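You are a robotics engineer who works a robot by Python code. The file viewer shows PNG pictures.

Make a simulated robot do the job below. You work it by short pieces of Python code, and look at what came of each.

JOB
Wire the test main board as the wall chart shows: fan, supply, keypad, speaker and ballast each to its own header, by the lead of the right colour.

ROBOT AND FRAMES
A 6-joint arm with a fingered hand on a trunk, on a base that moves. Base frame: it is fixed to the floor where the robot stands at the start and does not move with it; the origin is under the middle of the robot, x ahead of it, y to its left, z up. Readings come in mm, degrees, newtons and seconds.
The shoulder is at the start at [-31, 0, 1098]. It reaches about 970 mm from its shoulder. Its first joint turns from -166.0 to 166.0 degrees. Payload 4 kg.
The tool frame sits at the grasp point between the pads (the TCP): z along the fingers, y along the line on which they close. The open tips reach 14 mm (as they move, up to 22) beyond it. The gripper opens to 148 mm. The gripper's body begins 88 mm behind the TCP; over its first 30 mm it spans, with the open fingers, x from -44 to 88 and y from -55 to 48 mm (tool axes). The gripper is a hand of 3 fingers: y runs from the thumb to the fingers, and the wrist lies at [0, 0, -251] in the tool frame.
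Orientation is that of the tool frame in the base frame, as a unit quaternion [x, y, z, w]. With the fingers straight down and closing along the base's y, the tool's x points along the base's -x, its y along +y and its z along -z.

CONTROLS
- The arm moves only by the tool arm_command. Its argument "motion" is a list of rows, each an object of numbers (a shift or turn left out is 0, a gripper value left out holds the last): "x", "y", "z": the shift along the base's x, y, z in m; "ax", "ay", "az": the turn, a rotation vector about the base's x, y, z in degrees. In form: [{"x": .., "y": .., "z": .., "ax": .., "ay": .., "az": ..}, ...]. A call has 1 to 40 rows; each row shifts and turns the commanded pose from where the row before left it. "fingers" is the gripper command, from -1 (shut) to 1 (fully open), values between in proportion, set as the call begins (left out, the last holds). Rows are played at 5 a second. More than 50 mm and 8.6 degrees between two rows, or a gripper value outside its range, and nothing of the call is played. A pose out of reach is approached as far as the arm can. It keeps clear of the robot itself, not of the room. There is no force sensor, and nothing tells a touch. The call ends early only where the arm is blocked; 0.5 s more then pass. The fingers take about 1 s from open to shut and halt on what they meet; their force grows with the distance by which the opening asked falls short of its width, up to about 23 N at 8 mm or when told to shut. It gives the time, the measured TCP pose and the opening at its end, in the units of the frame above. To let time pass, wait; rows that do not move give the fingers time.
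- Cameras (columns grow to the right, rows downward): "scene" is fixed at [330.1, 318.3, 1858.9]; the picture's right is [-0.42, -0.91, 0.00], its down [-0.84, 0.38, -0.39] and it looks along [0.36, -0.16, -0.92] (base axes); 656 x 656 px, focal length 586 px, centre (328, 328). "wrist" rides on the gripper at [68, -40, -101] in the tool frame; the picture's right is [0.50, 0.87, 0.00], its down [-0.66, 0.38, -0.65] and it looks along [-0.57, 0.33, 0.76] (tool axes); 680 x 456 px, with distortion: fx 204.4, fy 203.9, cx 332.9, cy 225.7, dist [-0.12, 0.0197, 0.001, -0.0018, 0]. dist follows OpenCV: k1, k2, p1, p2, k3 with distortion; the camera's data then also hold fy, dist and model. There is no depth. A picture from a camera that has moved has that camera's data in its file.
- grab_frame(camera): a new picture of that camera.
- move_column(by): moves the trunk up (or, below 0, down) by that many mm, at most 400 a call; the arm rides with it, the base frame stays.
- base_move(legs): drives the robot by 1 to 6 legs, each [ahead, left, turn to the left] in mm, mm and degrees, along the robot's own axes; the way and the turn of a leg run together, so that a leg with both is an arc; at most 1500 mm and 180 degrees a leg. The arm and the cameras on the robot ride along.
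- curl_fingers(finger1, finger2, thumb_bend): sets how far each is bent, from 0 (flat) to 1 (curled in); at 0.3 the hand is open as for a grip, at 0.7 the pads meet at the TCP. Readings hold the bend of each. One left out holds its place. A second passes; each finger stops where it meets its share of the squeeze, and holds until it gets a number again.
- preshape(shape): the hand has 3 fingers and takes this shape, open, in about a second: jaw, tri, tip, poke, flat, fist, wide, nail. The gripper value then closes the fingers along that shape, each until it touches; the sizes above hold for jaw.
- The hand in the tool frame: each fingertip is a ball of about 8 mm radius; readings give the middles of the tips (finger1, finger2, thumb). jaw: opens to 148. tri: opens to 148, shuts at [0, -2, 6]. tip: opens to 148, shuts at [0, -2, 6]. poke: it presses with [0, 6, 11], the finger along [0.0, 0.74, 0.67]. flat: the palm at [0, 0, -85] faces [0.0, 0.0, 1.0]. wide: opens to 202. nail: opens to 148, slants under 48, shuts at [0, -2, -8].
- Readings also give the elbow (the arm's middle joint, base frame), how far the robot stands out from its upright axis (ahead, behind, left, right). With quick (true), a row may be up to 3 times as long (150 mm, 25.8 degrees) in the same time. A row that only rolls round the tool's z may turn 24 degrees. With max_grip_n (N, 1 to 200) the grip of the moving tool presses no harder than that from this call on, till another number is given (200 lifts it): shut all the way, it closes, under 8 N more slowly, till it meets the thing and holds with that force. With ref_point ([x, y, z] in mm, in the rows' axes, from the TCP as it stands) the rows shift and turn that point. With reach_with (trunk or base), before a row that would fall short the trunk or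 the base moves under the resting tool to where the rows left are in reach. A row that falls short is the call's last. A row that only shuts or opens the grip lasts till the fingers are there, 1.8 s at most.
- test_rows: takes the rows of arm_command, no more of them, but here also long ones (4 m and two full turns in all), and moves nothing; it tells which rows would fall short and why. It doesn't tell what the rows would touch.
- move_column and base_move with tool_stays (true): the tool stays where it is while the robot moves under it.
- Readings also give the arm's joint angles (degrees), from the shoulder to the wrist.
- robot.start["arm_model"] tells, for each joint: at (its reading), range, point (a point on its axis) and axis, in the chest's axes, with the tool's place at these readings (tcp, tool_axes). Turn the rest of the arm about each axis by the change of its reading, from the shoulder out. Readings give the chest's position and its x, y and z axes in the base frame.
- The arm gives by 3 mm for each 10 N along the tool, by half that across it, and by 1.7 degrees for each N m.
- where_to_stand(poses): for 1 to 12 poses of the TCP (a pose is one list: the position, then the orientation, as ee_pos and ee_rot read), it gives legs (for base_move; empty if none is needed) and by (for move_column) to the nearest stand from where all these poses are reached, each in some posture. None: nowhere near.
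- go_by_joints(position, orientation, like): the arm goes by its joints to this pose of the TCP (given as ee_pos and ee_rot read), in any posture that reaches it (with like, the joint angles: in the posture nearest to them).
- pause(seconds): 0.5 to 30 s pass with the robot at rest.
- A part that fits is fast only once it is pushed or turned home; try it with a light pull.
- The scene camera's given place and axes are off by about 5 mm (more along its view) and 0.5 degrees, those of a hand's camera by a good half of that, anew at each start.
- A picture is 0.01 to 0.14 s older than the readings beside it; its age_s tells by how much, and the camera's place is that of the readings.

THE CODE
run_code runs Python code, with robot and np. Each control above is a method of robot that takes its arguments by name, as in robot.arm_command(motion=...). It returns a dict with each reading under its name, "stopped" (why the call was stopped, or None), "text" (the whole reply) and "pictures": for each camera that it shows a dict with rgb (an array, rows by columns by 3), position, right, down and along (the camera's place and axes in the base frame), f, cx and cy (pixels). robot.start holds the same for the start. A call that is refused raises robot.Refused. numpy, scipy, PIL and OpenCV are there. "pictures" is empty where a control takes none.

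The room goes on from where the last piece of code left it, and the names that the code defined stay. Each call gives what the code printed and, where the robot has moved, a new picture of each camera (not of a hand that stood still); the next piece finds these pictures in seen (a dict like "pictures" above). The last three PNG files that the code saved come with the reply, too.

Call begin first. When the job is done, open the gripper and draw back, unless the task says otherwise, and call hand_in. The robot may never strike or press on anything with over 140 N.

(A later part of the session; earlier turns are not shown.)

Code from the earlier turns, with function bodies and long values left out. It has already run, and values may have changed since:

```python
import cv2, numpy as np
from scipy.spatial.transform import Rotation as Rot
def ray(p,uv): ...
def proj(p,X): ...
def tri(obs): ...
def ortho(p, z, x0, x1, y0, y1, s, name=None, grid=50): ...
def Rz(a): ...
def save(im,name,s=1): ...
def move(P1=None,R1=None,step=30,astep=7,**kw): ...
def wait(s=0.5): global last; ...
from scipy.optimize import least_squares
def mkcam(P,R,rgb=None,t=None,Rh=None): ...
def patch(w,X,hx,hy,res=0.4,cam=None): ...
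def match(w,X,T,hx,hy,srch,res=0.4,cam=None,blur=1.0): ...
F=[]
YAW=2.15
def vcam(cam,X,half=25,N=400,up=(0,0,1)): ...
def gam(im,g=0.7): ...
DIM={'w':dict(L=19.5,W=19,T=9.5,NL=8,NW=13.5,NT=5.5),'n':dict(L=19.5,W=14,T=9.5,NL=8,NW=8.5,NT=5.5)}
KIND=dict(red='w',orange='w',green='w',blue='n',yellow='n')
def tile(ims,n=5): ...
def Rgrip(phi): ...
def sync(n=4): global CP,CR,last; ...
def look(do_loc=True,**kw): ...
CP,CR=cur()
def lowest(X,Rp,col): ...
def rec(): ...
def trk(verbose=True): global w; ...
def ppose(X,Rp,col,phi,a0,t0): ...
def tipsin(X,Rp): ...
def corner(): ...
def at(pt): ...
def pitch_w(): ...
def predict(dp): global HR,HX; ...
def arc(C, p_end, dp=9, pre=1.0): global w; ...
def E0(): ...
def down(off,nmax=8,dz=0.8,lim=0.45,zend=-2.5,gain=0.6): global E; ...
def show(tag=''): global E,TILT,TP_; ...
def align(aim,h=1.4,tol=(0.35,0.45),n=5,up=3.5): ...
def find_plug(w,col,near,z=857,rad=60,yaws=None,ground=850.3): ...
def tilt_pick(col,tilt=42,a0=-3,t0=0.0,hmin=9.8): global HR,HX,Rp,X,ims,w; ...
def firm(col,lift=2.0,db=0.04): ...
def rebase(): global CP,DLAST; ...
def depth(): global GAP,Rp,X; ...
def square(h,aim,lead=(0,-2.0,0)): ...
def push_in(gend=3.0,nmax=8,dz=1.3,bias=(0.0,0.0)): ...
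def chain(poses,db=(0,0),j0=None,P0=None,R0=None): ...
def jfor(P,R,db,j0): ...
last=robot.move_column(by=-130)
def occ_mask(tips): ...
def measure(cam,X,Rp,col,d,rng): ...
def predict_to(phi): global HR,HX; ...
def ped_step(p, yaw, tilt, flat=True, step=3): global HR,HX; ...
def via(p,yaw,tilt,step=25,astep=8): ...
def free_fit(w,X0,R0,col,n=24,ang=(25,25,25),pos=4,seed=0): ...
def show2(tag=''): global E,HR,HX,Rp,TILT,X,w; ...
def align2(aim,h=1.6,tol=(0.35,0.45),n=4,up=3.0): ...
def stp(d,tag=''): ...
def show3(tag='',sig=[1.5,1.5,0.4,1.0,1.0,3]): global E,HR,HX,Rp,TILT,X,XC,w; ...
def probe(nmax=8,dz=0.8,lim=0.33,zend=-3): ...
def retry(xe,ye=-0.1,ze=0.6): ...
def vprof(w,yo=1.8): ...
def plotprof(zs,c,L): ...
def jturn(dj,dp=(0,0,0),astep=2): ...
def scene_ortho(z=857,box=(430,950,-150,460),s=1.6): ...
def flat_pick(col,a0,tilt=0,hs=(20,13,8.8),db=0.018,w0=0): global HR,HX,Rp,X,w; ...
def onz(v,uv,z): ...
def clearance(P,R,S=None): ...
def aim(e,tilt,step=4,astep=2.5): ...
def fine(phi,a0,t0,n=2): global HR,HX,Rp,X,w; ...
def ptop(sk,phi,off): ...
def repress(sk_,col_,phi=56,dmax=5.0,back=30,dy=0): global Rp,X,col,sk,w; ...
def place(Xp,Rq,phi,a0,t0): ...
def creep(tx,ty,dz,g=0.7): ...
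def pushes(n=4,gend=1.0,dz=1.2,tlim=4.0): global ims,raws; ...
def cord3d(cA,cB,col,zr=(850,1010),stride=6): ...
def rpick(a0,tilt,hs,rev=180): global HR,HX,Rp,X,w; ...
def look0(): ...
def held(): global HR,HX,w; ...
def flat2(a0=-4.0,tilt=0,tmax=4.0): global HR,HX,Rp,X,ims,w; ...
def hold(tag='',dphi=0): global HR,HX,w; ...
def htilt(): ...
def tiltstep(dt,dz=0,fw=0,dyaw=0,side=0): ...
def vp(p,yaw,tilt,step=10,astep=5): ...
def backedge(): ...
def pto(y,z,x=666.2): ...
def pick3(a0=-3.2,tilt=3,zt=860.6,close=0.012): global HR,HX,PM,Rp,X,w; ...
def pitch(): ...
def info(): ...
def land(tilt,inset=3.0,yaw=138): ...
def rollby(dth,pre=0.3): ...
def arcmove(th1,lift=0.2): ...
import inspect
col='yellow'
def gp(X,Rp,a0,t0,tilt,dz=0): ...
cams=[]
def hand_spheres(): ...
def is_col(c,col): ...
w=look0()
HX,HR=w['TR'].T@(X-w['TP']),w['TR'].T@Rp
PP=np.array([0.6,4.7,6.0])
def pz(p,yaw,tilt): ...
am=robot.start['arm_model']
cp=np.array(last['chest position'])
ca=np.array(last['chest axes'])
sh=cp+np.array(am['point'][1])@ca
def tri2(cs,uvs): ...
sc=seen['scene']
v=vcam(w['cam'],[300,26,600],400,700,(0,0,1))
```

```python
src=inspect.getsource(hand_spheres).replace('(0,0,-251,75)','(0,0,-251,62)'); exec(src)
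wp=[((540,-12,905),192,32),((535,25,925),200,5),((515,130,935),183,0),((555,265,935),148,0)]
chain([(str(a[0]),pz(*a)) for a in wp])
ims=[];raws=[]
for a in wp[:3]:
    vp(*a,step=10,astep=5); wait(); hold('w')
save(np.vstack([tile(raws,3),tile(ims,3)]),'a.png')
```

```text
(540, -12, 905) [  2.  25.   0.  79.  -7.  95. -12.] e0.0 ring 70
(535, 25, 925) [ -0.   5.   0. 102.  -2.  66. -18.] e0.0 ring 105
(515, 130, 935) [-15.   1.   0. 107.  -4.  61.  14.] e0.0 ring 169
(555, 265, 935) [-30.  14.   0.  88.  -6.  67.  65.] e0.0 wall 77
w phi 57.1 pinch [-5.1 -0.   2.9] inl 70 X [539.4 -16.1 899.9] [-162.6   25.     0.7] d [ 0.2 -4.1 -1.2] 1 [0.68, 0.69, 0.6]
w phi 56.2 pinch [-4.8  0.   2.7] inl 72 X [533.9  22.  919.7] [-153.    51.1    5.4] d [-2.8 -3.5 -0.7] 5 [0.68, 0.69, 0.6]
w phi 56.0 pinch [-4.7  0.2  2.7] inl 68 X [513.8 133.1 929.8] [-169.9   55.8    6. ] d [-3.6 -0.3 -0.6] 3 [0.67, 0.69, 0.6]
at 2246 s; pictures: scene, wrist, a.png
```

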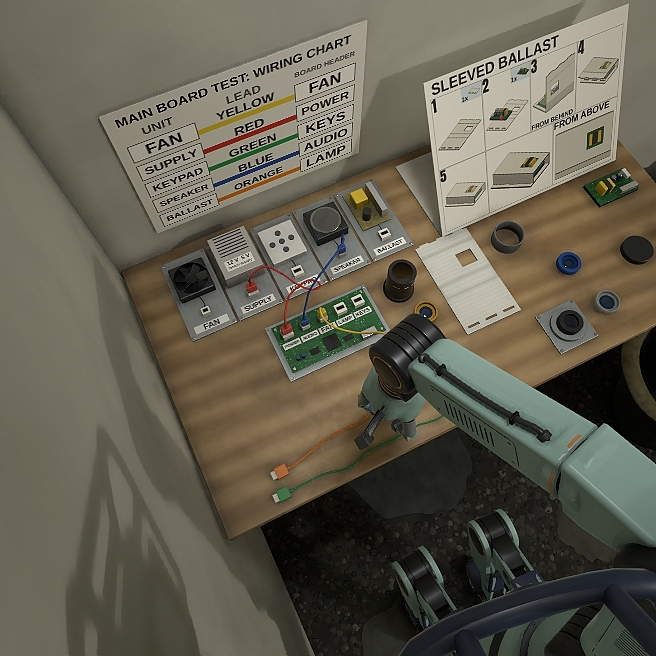

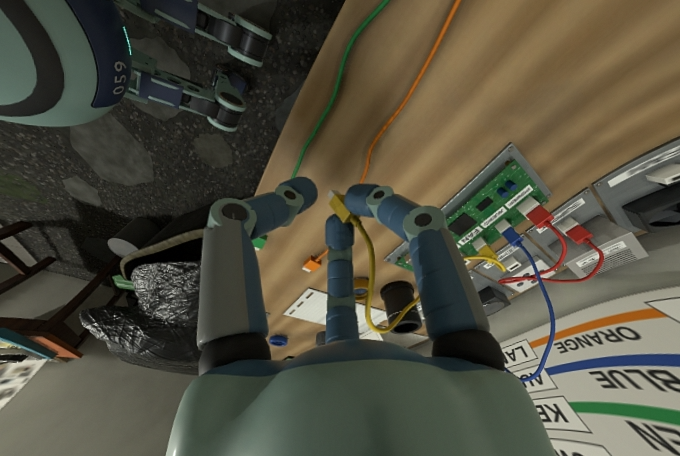

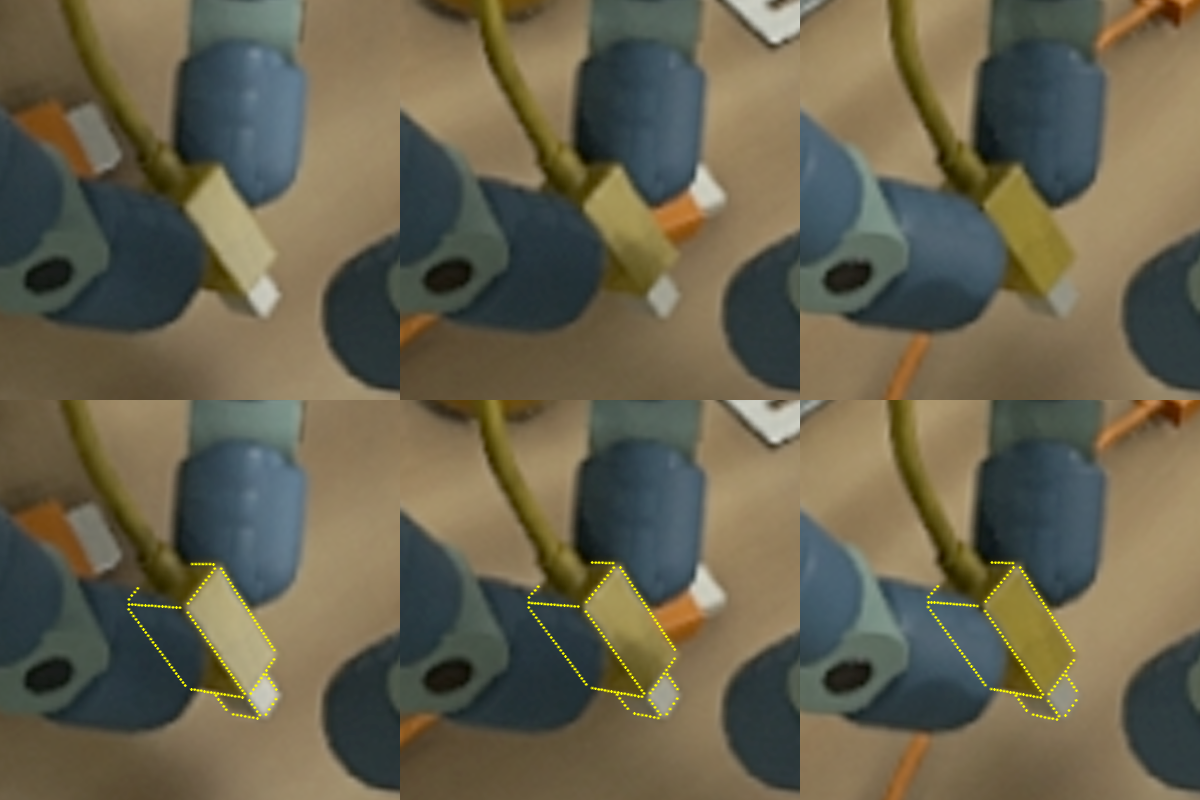

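```python
ims=[];raws=[]
for a in [((545,260,945),150,0),((600,315,945),128,0)]:
    vp(*a,step=10,astep=5); wait(); hold('w')
save(np.vstack([tile(raws,2),tile(ims,2)]),'a.png')
```

```text
w phi 54.8 pinch [-4.9 -0.2  3.1] inl 62 X [546.2 261.1 940.3] [156.5  54.6   4. ] d [-2.1  1.   0.5] 2 [0.67, 0.69, 0.6]
w phi 55.3 pinch [-4.9 -0.1  3.1] inl 52 X [599.2 317.9 941. ] [134.5  55.3   8.5] d [-4.   2.7  1.1] 3 [0.67, 0.69, 0.6]
at 2252 s; pictures: scene, wrist, a.png
```

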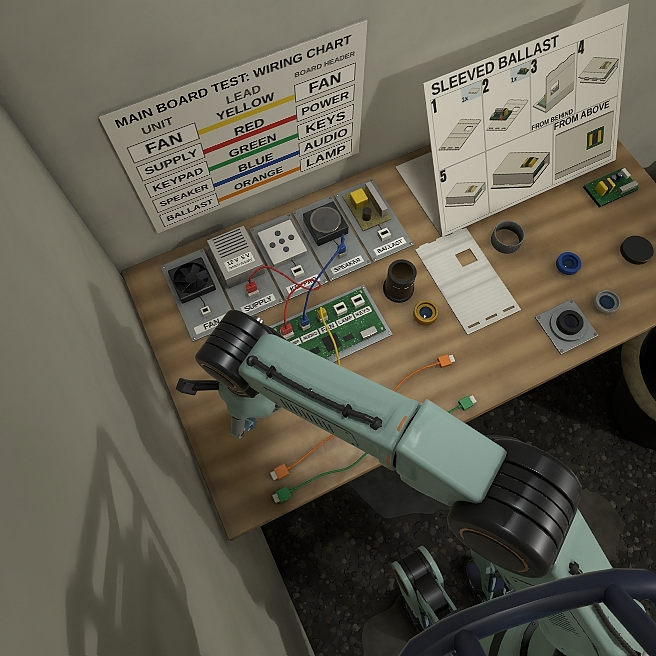

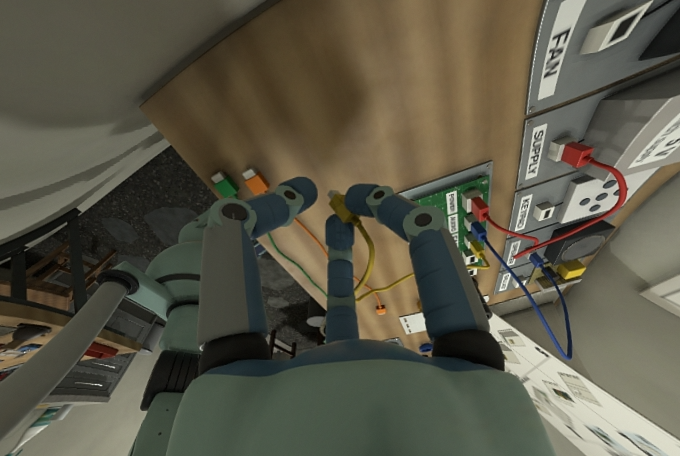

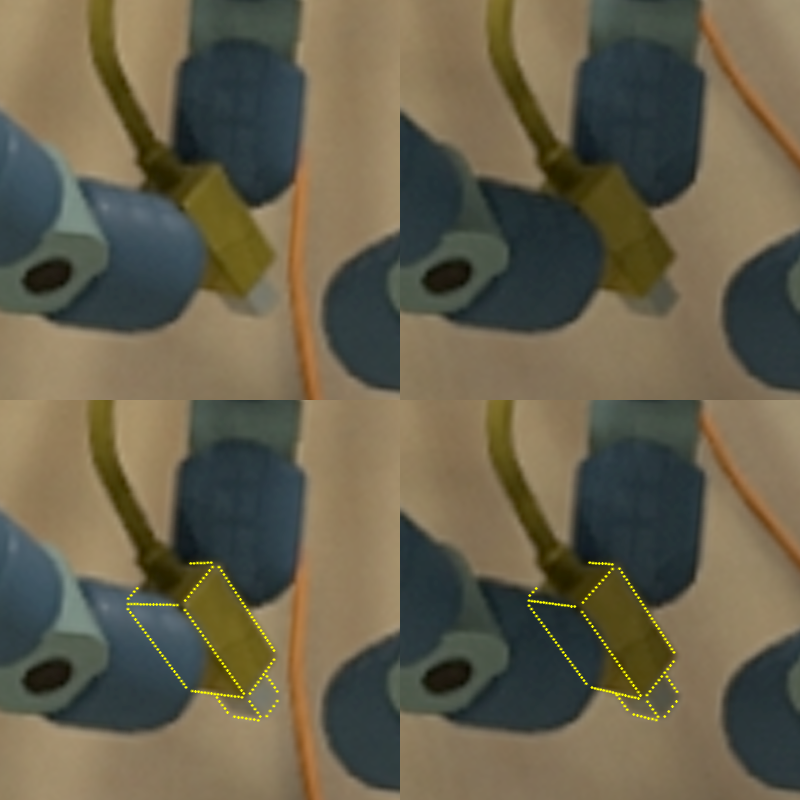

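```python
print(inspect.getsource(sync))
ims=[];raws=[]
vp((650,315,950),105,0,step=10,astep=5); wait()
last=robot.move_column(by=80,tool_stays=True); print(last['stopped'],last['chest position'],last['ee_pos'],last['stands out']); sync()
last=robot.base_move(legs=[[100,25,0]],tool_stays=True); print(last['stopped'],last['robot x, y, heading'],last['chest position'],last['ee_pos'],last['joint angles']); sync(); DLAST=np.zeros(6)
wait(); hold('w')
save(tile(raws+ims,2),'a.png')
```

```text
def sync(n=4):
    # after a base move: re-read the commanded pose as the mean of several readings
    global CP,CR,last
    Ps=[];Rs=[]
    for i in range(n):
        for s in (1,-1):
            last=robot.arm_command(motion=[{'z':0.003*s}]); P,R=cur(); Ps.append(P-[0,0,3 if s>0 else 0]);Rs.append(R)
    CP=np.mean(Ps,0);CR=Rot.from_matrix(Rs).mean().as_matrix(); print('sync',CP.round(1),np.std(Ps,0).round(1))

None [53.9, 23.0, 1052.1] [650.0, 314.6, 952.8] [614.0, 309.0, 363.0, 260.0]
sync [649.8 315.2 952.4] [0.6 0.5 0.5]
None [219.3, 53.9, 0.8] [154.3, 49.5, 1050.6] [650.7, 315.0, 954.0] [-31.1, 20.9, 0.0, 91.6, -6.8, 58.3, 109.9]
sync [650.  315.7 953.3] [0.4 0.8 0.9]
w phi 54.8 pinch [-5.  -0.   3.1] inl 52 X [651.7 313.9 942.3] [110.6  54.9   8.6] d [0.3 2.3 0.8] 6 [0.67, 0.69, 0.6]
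at 2268 s; pictures: scene, wrist, a.png
```

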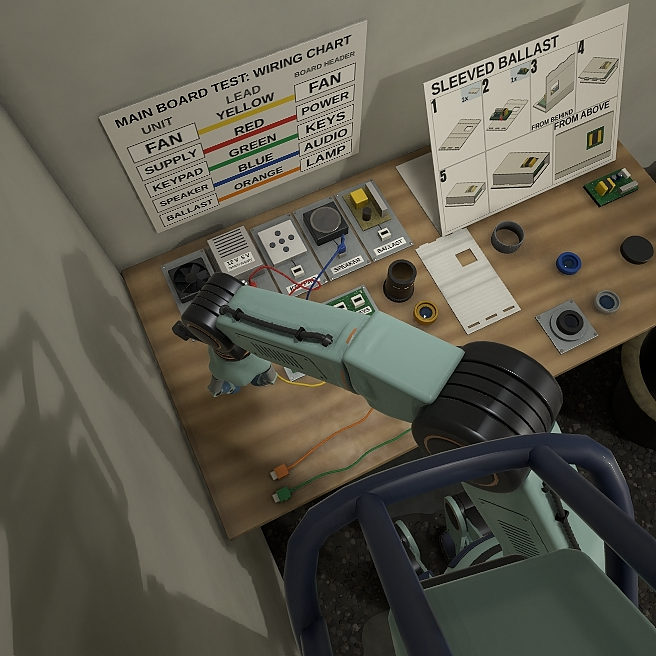

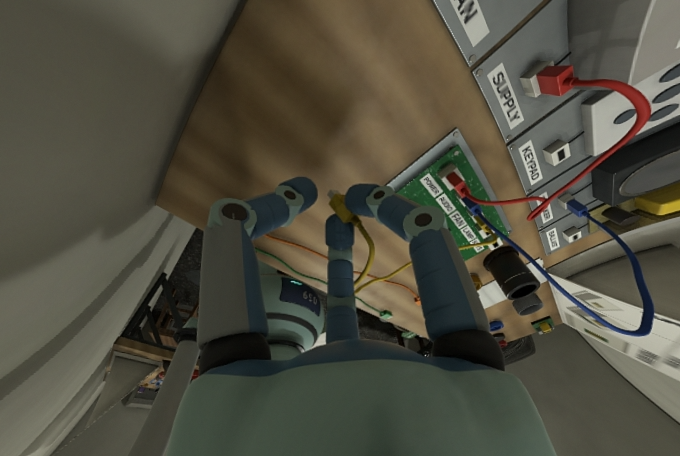

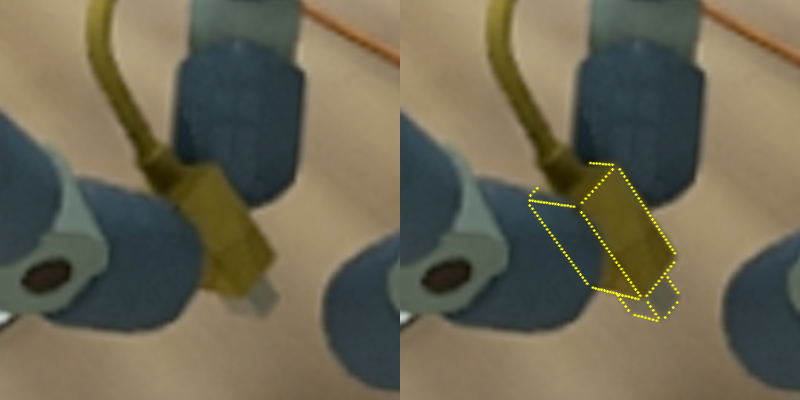

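```python
last=robot.base_move(legs=[[55,0,0]],tool_stays=True); print(last['stopped'],last['robot x, y, heading'],last['chest position'],last['ee_pos'],last['joint angles'],last['stands out']); sync(); DLAST=np.zeros(6)
wp=[((740,325,945),92,0),((830,320,925),87,0),((834,322,882),87,0),((834,344,886),87,-8)]
chain([(str(a[0]),pz(*a)) for a in wp])
ims=[];raws=[]
vp(*wp[0],step=10,astep=5); wait(); hold('w')
save(tile(raws+ims,2),'a.png')
```

```text
None [278.3, 49.9, 0.7] [208.1, 50.6, 1050.9] [649.5, 314.5, 953.2] [-34.6, 14.7, 0.0, 102.3, -7.8, 54.3, 114.3] [458.0, 309.0, 346.0, 260.0]
sync [649.3 315.7 952.6] [0.7 0.8 0.9]
(740, 325, 945) [-30.  27.   0.  82.  -6.  63. 121.] e0.0 wall 62
(830, 320, 925) [-25.  41.   0.  58.  -5.  72. 120.] e0.0 supply 44
(834, 322, 882) [-25.  44.   0.  59.  -5.  67. 120.] e0.0 supply 20
(834, 344, 886) [-30.  51.   0.  47. -12.  78. 126.] e0.0 wall 14
w phi 55.7 pinch [-5.   0.1  2.8] inl 60 X [739.4 328.4 940.2] [98.  55.6 11.8] d [-0.2  2.9  0.7] 6 [0.67, 0.69, 0.6]
at 2277 s; pictures: scene, wrist, a.png
```

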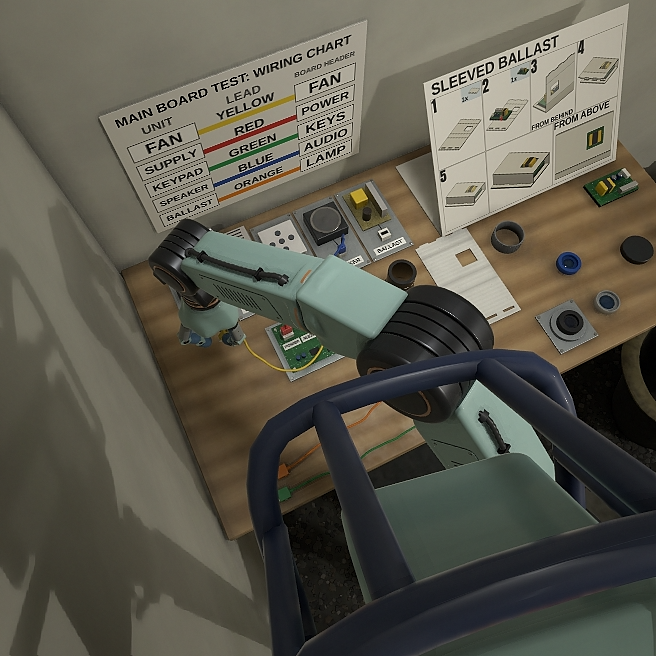

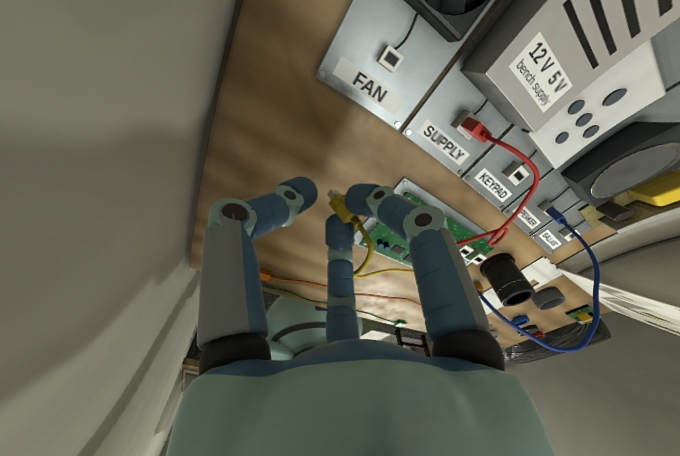

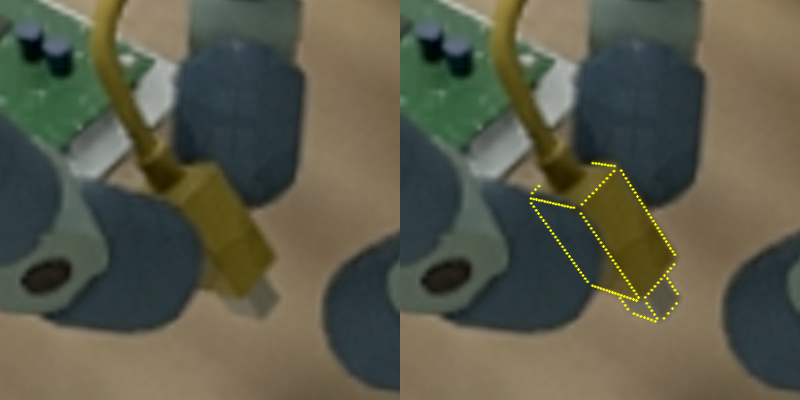

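```python
ims=[];raws=[]
vp((800,325,930),90,0,step=8,astep=5); wait(); hold('w')
vp((833,320,910),88,0,step=6,astep=5); wait(); hold('w')
print(HR.round(3))
save(np.vstack([tile(raws,2),tile(ims,2)]),'a.png')
print([(f['name'] if 'name' in f else None) for f in F][:5] if isinstance(F,list) else type(F))
```

```text
w phi 56.2 pinch [-4.6  0.3  2.2] inl 60 X [799.9 324.2 925.7] [96.5 56.2 11.7] d [-0.2  1.4  1.4] 8 [0.67, 0.69, 0.6]
w phi 56.0 pinch [-4.7  0.3  2.5] inl 49 X [834.1 321.4 903.8] [95.  55.8  9.5] d [0.9 2.2 0.5] 2 [0.67, 0.69, 0.6]
[[-0.07 -1.    0.06]
 [-0.56 -0.01 -0.83]
 [ 0.83 -0.09 -0.56]]
['POWER', 'AUDIO', 'FAN', 'LAMP', 'KEYS']
at 2282 s; pictures: scene, wrist, a.png
```

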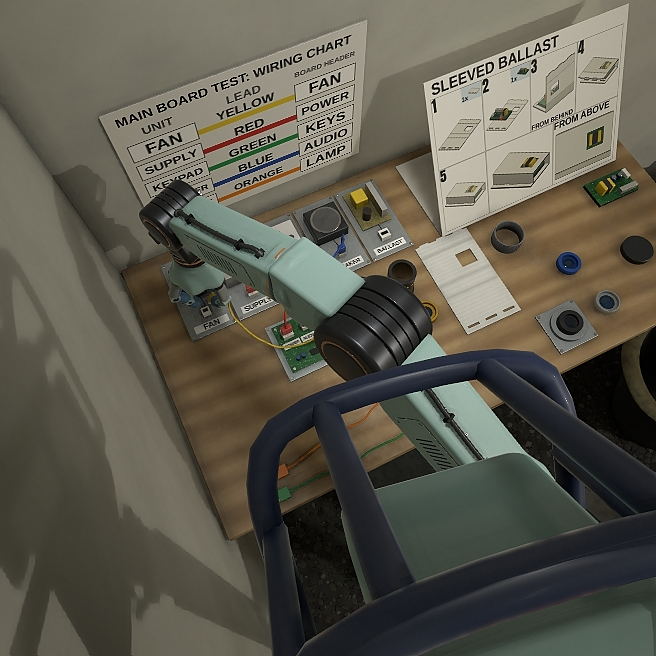

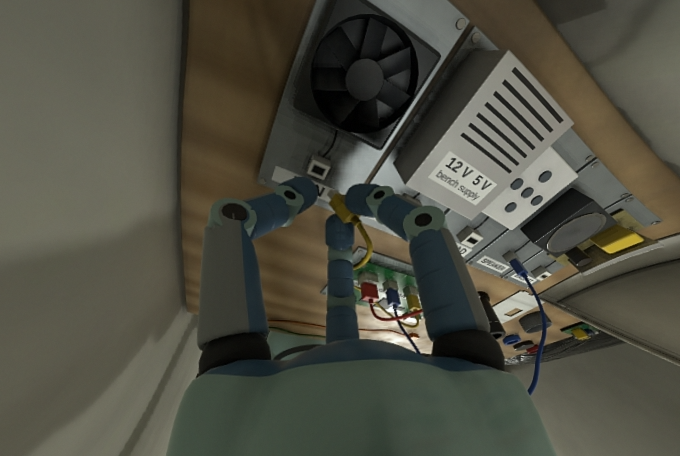

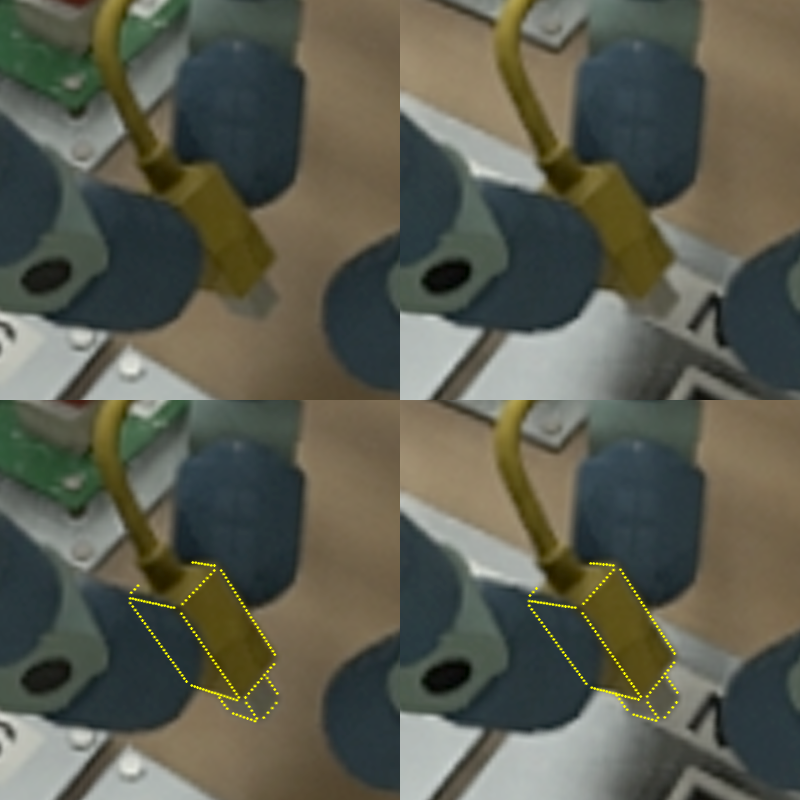

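```python
for f in F:
    if f['X'][0]>780 and f['X'][1]>190:
        mm=match(w,f['X'],f['T'],f['hx'],f['hy'],4)
        print(f['name'],np.round(f['X'],1),f['hx'],f['hy'],f.get('off'),None if not mm else (np.round(mm[0]-proj(w['cam'],f['X'][None])[0],1),round(float(mm[1]),2)))
save(gam(ortho(w['cam'],865.7,800,900,290,390,8,grid=10),0.7),'a.png')
```

```text
uSUPPLY [811.9 248.3 852.6] 8 28 None None
uFAN [808.7 343.4 852.4] 8 22 None None
suFAN [833.4 344.5 865.7] 5.2 6 None (array([-0.,  0.]), 0.99)
suSUPPLY [837.1 249.2 865.8] 5.2 8.8 True None
a86 [808.7 261.9 852.4] 4.0 4.0 None None
a87 [812.7 253.2 852.4] 4.0 4.0 None None
a88 [810.9 244.  852.6] 4.0 4.0 None None
a89 [815.9 225.2 852.5] 4.0 4.0 None None
a90 [814.  274.  852.5] 4.0 4.0 None None
a91 [810.  234.1 852.2] 4.0 4.0 None None
a92 [817.6 236.3 852. ] 4.0 4.0 None None
a93 [807.7 226.2 852.5] 4.0 4.0 None None
a94 [816.7 265.7 852.5] 4.0 4.0 None None
a95 [798.5 196.  851.6] 4.0 4.0 None None
a96 [798.5 204.7 851.5] 4.0 4.0 None None
a97 [819.2 216.8 852.5] 4.0 4.0 None None
a98 [807.4 217.  852.5] 4.0 4.0 None None
at 2282 s; pictures: a.png
```

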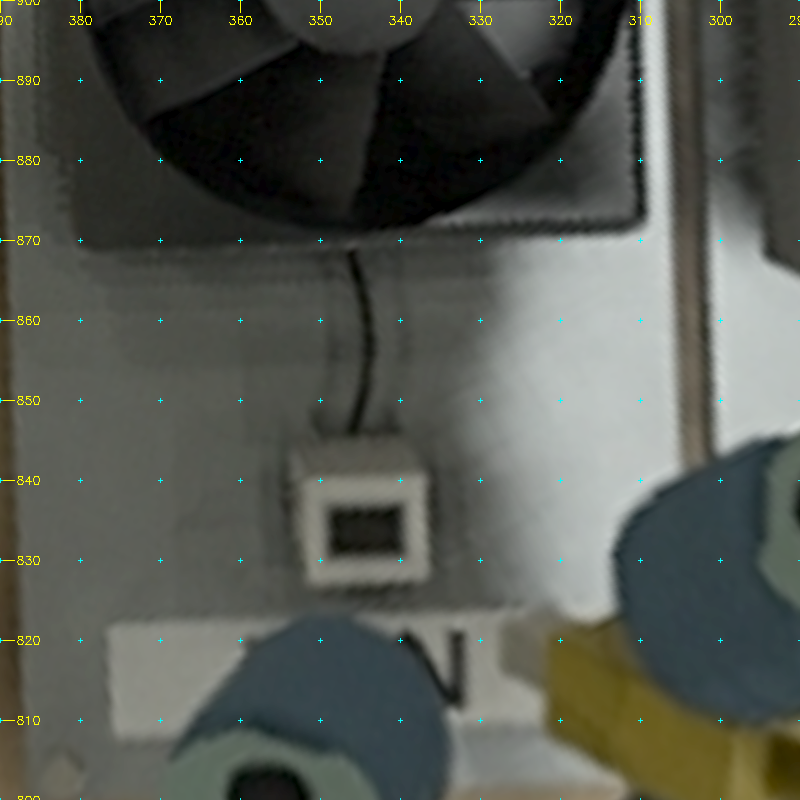

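```python
V=[w]
for p in ((848,318,912),(818,318,912),(833,304,905),(833,318,892)):
    vp(p,88,0,step=6); wait(); w=look(); V.append(w)
def newfeat(V,ref,zs,x0,x1,y0,y1,nmax,h=4.0,mind=8,nmin=4):
    w_=V[ref]; z=np.mean(zs); C=np.array([(x0+x1)/2,(y0+y1)/2,z]); im,bad=patch(w_,C,(x1-x0)/2,(y1-y0)/2,0.4)
    mk=(cv2.dilate(bad.astype(np.uint8),np.ones((25,25)))==0).astype(np.uint8)
    pts=cv2.goodFeaturesToTrack(cv2.GaussianBlur(im,(0,0),1.5),nmax,0.004,mind/0.4,mask=mk,blockSize=13)
    res=[]
    for u,v in ([] if pts is None else pts.reshape(-1,2)):
        X=C+[-(v-(im.shape[0]-1)/2)*0.4,-(u-(im.shape[1]-1)/2)*0.4,0]; uv=proj(w_['cam'],X)[0]; ok=False
        for it in range(3):
            T,_=patch(w_,X,h,h); ob=[(w_['cam'],uv)]
            for i,wv in enumerate(V):
                if i==ref: continue
                mm=match(wv,X,T,h,h,3.2)
                if mm and mm[1]>0.85: ob.append((wv['cam'],mm[0]))
            if len(ob)<nmin: ok=False;break
            X,rs=tri(ob); ok=zs[0]<X[2]<zs[1] and np.abs(rs).max()<0.9
        if ok: res.append(dict(name='v%d'%(len(F)+len(res)),X=X,hx=h,hy=h,T=patch(w_,X,h,h)[0],n=len(ob),rs=np.abs(rs).max()))
    return res
NEW=newfeat(V,4,(855,880),865,945,305,385,14)+newfeat(V,4,(880,910),868,955,212,290,14)+newfeat(V,4,(847,858),795,870,300,390,8)
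for f in NEW: print(f['X'].round(1),f['n'],f['rs'])
im=gam(w['cam']['rgb'],0.7).copy()
for f in NEW: cv2.circle(im,tuple(proj(w['cam'],f['X'])[0].round().astype(int)),3,(255,0,0),1)
save(cv2.resize(im,None,fx=1.6,fy=1.6),'a.png')
```

```text
loc [ 0.38  1.67 -1.29  0.02 -0.01 -0.01] inl 1 / 1 med 0.03
loc [ 1.24  2.12 -0.98 -0.07 -0.04 -0.13] inl 3 / 3 med 0.04
loc [ 1.22  2.03  0.39 -0.08 -0.01 -0.14] inl 2 / 2 med 0.03
loc [ 0.19  1.74 -1.19 -0.07 -0.04 -0.12] inl 2 / 2 med 0.19
[873.7 313.  871.6] 4 0.3
[938.9 316.1 873.7] 5 0.6
[913.5 335.  870.3] 5 0.8
[915.2 318.8 865.7] 4 0.7
[924.3 324.  860.1] 5 0.6
[916.6 354.7 874.4] 5 0.8
[892.4 271.9 892.8] 5 0.5
[894.4 242.4 892.4] 5 0.5
[893.2 256.4 892.4] 5 0.5
[894.  233.7 892.3] 5 0.6
[912.1 280.4 892.9] 5 0.6
[883.8 273.3 892.5] 5 0.4
[925.9 280.8 893. ] 5 0.7
[939.8 281.5 893.3] 5 0.8
[914.1 226.4 892.8] 5 0.6
[934.9 227.8 893. ] 5 0.7
[885.6 232.6 892.4] 5 0.5
[802.  374.7 853.9] 5 0.3
[814.2 375.  854.8] 5 0.4
[843.5 344.4 857.3] 5 0.3
at 2288 s; pictures: scene, wrist, a.png
```

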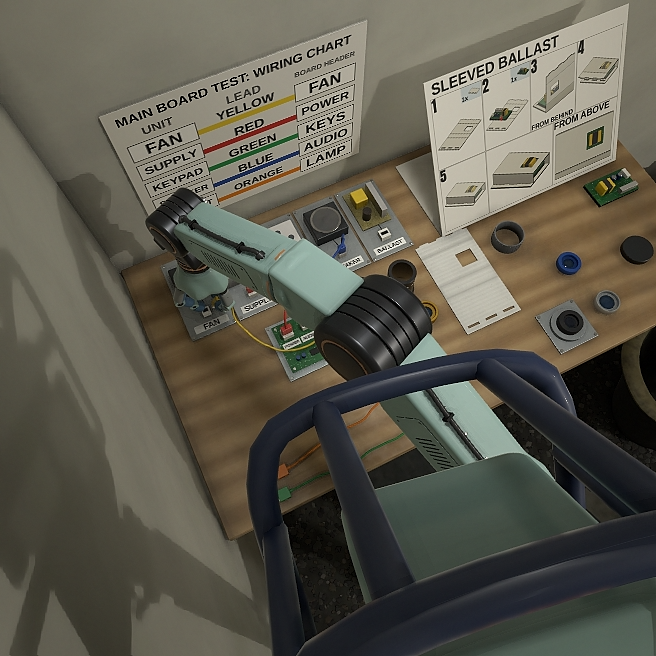

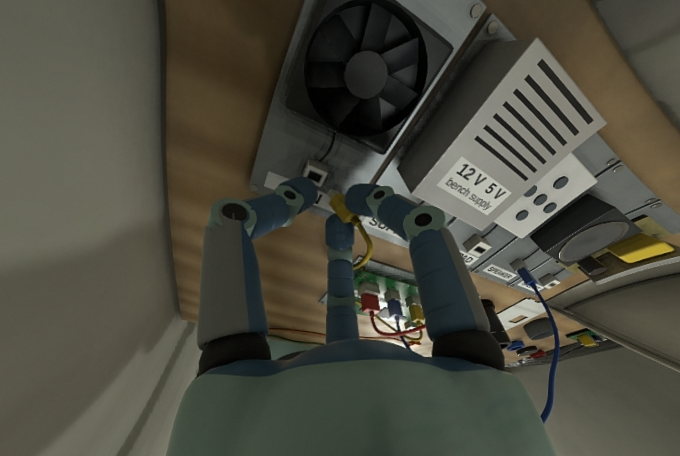

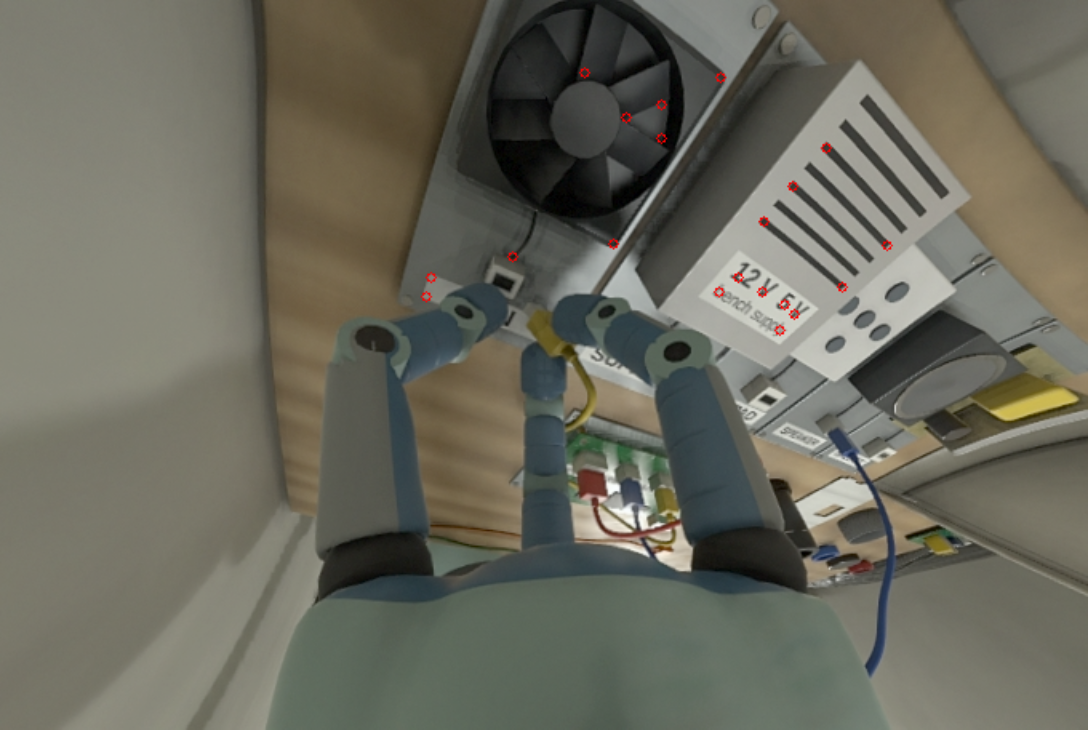

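```python
def miniBA(V,NEW,ref,anchors):
    obs_=[]
    for i,wv in enumerate(V):
        for k,f in enumerate(NEW):
            mm=match(wv,f['X'],f['T'],f['hx'],f['hy'],3.2)
            if mm and mm[1]>0.85: obs_.append((i,k,None,mm[0]))
        for f in anchors:
            v=wv['cam']['position']-f['X']; D=np.linalg.norm(v)
            if D>260 or v[2]/D<0.3: continue
            mm=match(wv,f['X'],f['T'],f['hx'],f['hy'],3.2)
            if mm and mm[1]>0.85: obs_.append((i,-1,f['X'],mm[0]))
    n=len(V); X0=np.array([f['X'] for f in NEW]); I=np.array([o[0] for o in obs_]); UV=np.array([o[3] for o in obs_])
    mk=lambda wv,d: mkcam(wv['CP']+d[:3],Rot.from_rotvec(d[3:],degrees=True).as_matrix()@wv['CR'],wv['rgb'])
    def res(x):
        D=x[:6*n].reshape(n,6); Xs=x[6*n:].reshape(-1,3); P=np.array([Xs[o[1]] if o[1]>=0 else o[2] for o in obs_]); e=np.zeros_like(UV)
        for i in range(n): e[I==i]=proj(mk(V[i],D[i]),P[I==i])-UV[I==i]
        return D,Xs,e
    wt=np.array([1 if o[1]>=0 else 3 for o in obs_])[:,None]
    def fun(x):
        D,Xs,e=res(x); r2=(e*e).sum(1,keepdims=True)/0.04+1e-12
        return np.r_[(e/0.2*np.sqrt(np.log1p(r2)/r2)*wt).ravel(),((D[:,:3]-D[:,:3].mean(0))/0.8).ravel(),D[:,:3].mean(0)/3,(D[:,3:]/0.2).ravel(),((Xs-X0)/5).ravel()]
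    s=least_squares(fun,np.r_[np.array([wv['d'] for wv in V]).ravel(),X0.ravel()]); D,Xs,e=res(s.x)
    print(D.round(2)); print('anchors',[(o[0],e[j].round(2).tolist()) for j,o in enumerate(obs_) if o[1]<0])
    for i in range(n): V[i]['cam']=mk(V[i],D[i]); V[i]['d']=D[i]
    out_=[]
    for k,f in enumerate(NEW):
        ek=np.array([np.linalg.norm(e[j]) for j,o in enumerate(obs_) if o[1]==k])
        if len(ek)>=4 and ek.max()<0.35:
            f=dict(f,X=Xs[k],T=patch(V[ref],Xs[k],f['hx'],f['hy'])[0],name='v%d'%(len(F)+len(out_))); out_.append(f); print(Xs[k].round(1),ek.max().round(2))
    return out_
NEW2=miniBA(V,NEW,4,[f for f in F if not f.get('off')])
F.extend(NEW2); DLAST=V[4]['d'].copy()
ims=[];raws=[]; hold('w'); save(tile(raws+ims,2),'a.png')
```

```text
[[ 0.9   2.25  0.43 -0.09 -0.05 -0.18]
 [ 1.01  2.22 -0.47 -0.11 -0.03 -0.12]
 [ 1.21  2.09 -1.03 -0.05 -0.09 -0.1 ]
 [ 1.1   2.1   0.19 -0.16 -0.08 -0.12]
 [ 0.23  1.9  -1.33 -0.13 -0.2  -0.15]]
anchors [(0, [-0.0, -0.01]), (1, [-0.06, -0.1]), (1, [0.11, 0.14]), (2, [0.0, -0.01]), (2, [-0.03, 0.01]), (3, [0.01, 0.01]), (3, [-0.01, 0.01]), (4, [-0.03, 0.06]), (4, [0.06, -0.1])]
[873.4 312.4 870. ] 0.23
[939.7 315.3 871.4] 0.11
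[892.3 271.2 891.9] 0.03
[894.3 241.6 891.8] 0.03
[893.1 255.7 891.6] 0.06
[894.  233.1 891.8] 0.03
[912.2 279.5 891.8] 0.1
[883.7 272.8 891.8] 0.05
[926.3 279.8 891.8] 0.05
[940.4 280.4 892. ] 0.1
[914.2 225.3 891.9] 0.07
[935.3 226.5 892.1] 0.1
[885.6 231.9 891.9] 0.08
[800.9 375.  851.9] 0.15
[813.3 375.3 852.9] 0.17
[843.  344.2 855.7] 0.25
w phi 55.6 pinch [-5.1 -0.1  3.1] inl 54 X [831.8 318.  885.9] [94.6 55.6  7.1] d [ 0.3  1.9 -1.3] 18 [0.67, 0.69, 0.6]
at 2288 s; pictures: a.png
```

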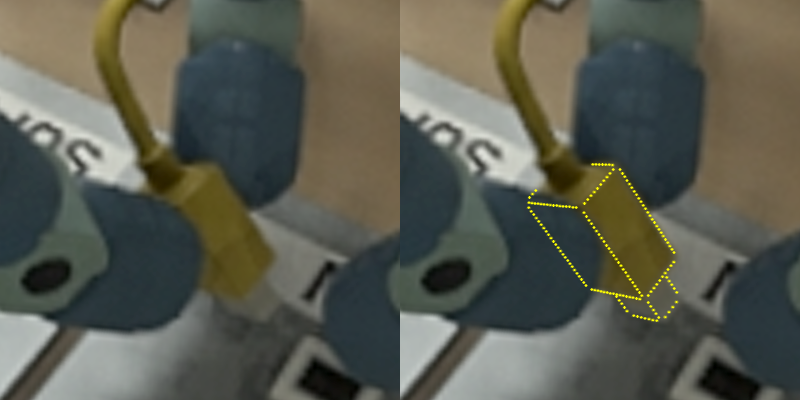

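```python
def NE(): return at(HX+HR@[17.68,0,DIM[KIND[col]]['NT']/2])
ims=[];raws=[]
WALL=np.array([834.1,336.6,862.4]); AH=Rz(YAW+90)@[1,0,0]
vp(at(PP),89,0); wait(); hold('yaw')
for off in (-4,-0.8):
    move(CP+(WALL+AH*off-NE()),step=3); wait(); hold('near'); print('  NE',(NE()-WALL).round(1),'lowest',lowest(at(HX),w['TR']@HR,col).round(1))
save(np.vstack([tile(raws,3),tile(ims,3)]),'a.png')
```

```text
yaw phi 55.7 pinch [-5.1 -0.1  3.1] inl 53 X [832.3 318.9 885.9] [95.7 55.6  6.1] d [ 0.7  2.8 -1.3] 17 [0.67, 0.69, 0.6]
near phi 55.3 pinch [-5.2 -0.1  3.2] inl 63 X [835.6 318.5 875.7] [95.7 55.2  6.8] d [ 1.3  1.8 -0.1] 19 [0.67, 0.69, 0.6]
  NE [ 0.6 -4.8  1. ] lowest 858.8
near phi 55.6 pinch [-5.2 -0.1  3.2] inl 60 X [834.8 322.6 874.8] [96.  55.5  8.2] d [ 1.2  1.9 -0. ] 19 [0.67, 0.69, 0.6]
  NE [-0.1 -0.8  0. ] lowest 857.8
at 2292 s; pictures: scene, wrist, a.png
```

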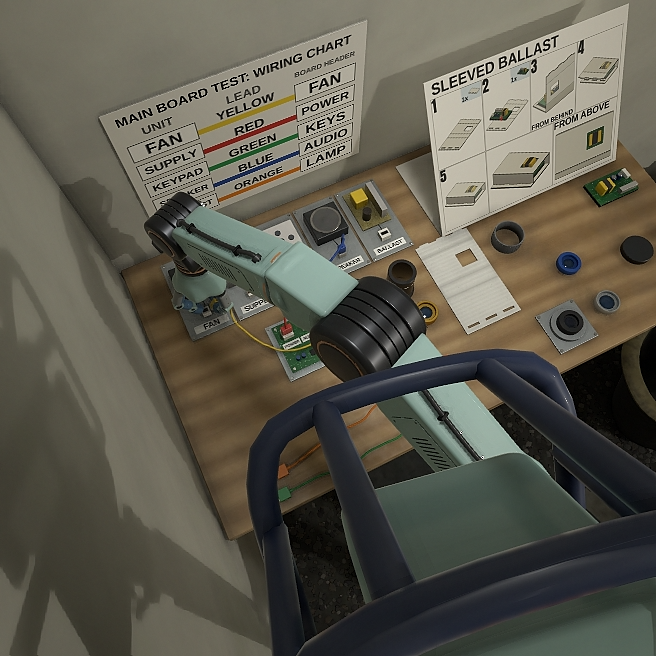

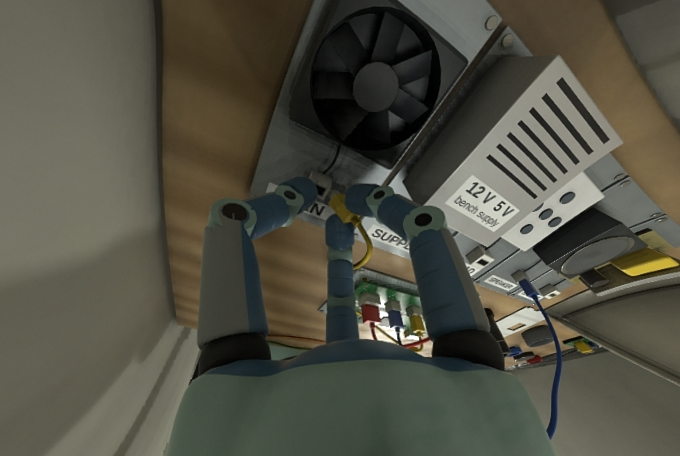

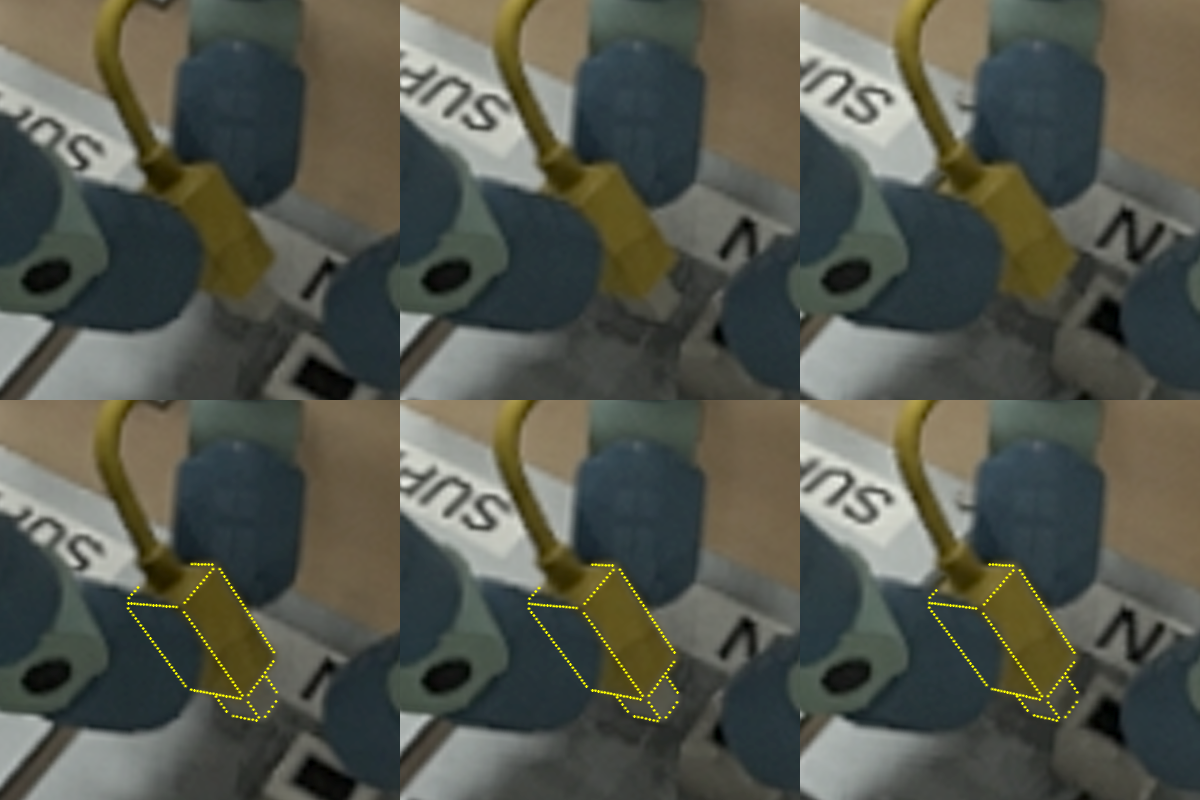

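```python
def wallstep(dphi,extra=0.0):
    r=at(PP)-NE(); ax=np.cross([0,0,1],AH); r2=Rot.from_rotvec(ax*dphi,degrees=True).apply(r)
    move(CP+(r2-r)+AH*extra,step=1.5); wait(); hold('piv',dphi); print('   step',(r2-r).round(1),'NE',(NE()-WALL).round(1),last['fingertips'][:2],HR[:,1].round(2))
ims=[];raws=[]
wallstep(5,0.8); wallstep(6)
save(np.vstack([tile(raws,2),tile(ims,2)]),'a.png')
```

```text
piv phi 57.6 pinch [-5.2  0.   3.5] inl 55 X [834.9 324.3 876. ] [96.9 57.4  8.2] d [1.2 1.6 0.2] 18 [0.67, 0.69, 0.6]
   step [-0.1  1.7  1.1] NE [-0.1  0.5  0.8] [[11.2, 4.8, 6.7], [-9.5, 4.9, 4.4]] [-1.    0.02 -0.08]
piv phi 59.7 pinch [-4.6 -0.2  3.3] inl 52 X [836.  324.9 877.8] [98.  59.5  8.5] d [2.  0.6 0.1] 18 [0.67, 0.69, 0.6]
   step [-0.1  2.   1.2] NE [0.7 0.6 2.1] [[12.2, 6.0, 6.9], [-9.5, 4.9, 4.4]] [-1.    0.03 -0.08]
at 2295 s; pictures: scene, wrist, a.png
```

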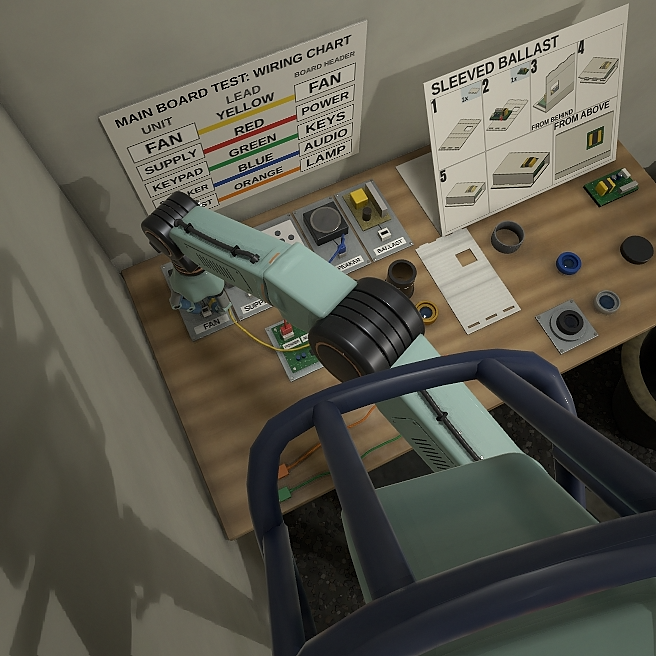

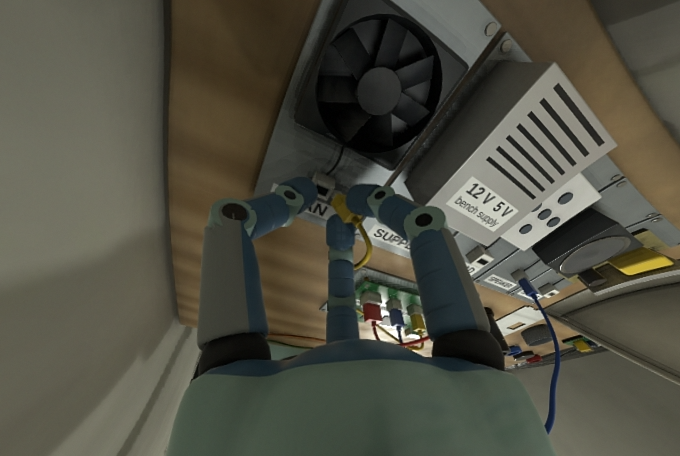

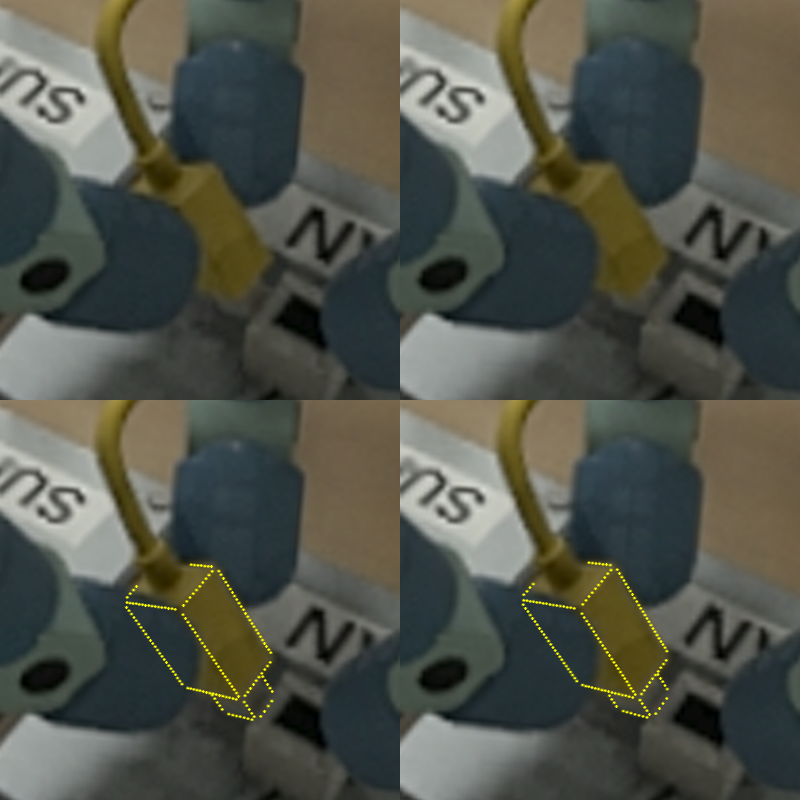

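```python
def wallstep(fw,dphi):
    r=at(PP)-NE(); dz=np.clip((WALL[2]-NE()[2])*0.6,-1.2,1.0)+np.radians(dphi)*np.hypot(r[0],r[1])*0.5
    move(CP+AH*fw+[0.4*(WALL[0]-NE()[0]),0,dz],step=1.5); wait(); hold('piv',dphi); print('   dz %.1f'%dz,'NE',(NE()-WALL).round(1),last['fingertips'][:2],HR[:,1].round(2),w['d'][3:].round(2))
ims=[];raws=[]
wallstep(1.6,4); wallstep(1.6,4)
save(np.vstack([tile(raws,2),tile(ims,2)]),'a.png')
```

```text
piv phi 64.3 pinch [-3.9 -0.2  3.2] inl 51 X [836.2 326.3 877.4] [102.2  63.8  11.9] d [ 2.   1.1 -0.2] 17 [0.67, 0.69, 0.6]
   dz -0.8 NE [0.5 0.9 0.8] [[12.2, 6.0, 6.9], [-8.4, 6.5, 5.4]] [-0.99  0.05 -0.09] [-0.08 -0.14 -0.15]
piv phi 70.0 pinch [-3.9 -0.2  3.6] inl 52 X [835.3 327.7 876.6] [103.7  69.5  13.3] d [ 1.2  1.7 -0.9] 17 [0.67, 0.69, 0.6]
   dz -0.1 NE [-0.3  0.8 -1.1] [[12.2, 6.0, 6.9], [-8.4, 6.5, 5.4]] [-1.    0.04 -0.08] [-0.1  -0.2  -0.16]
at 2303 s; pictures: scene, wrist, a.png
```

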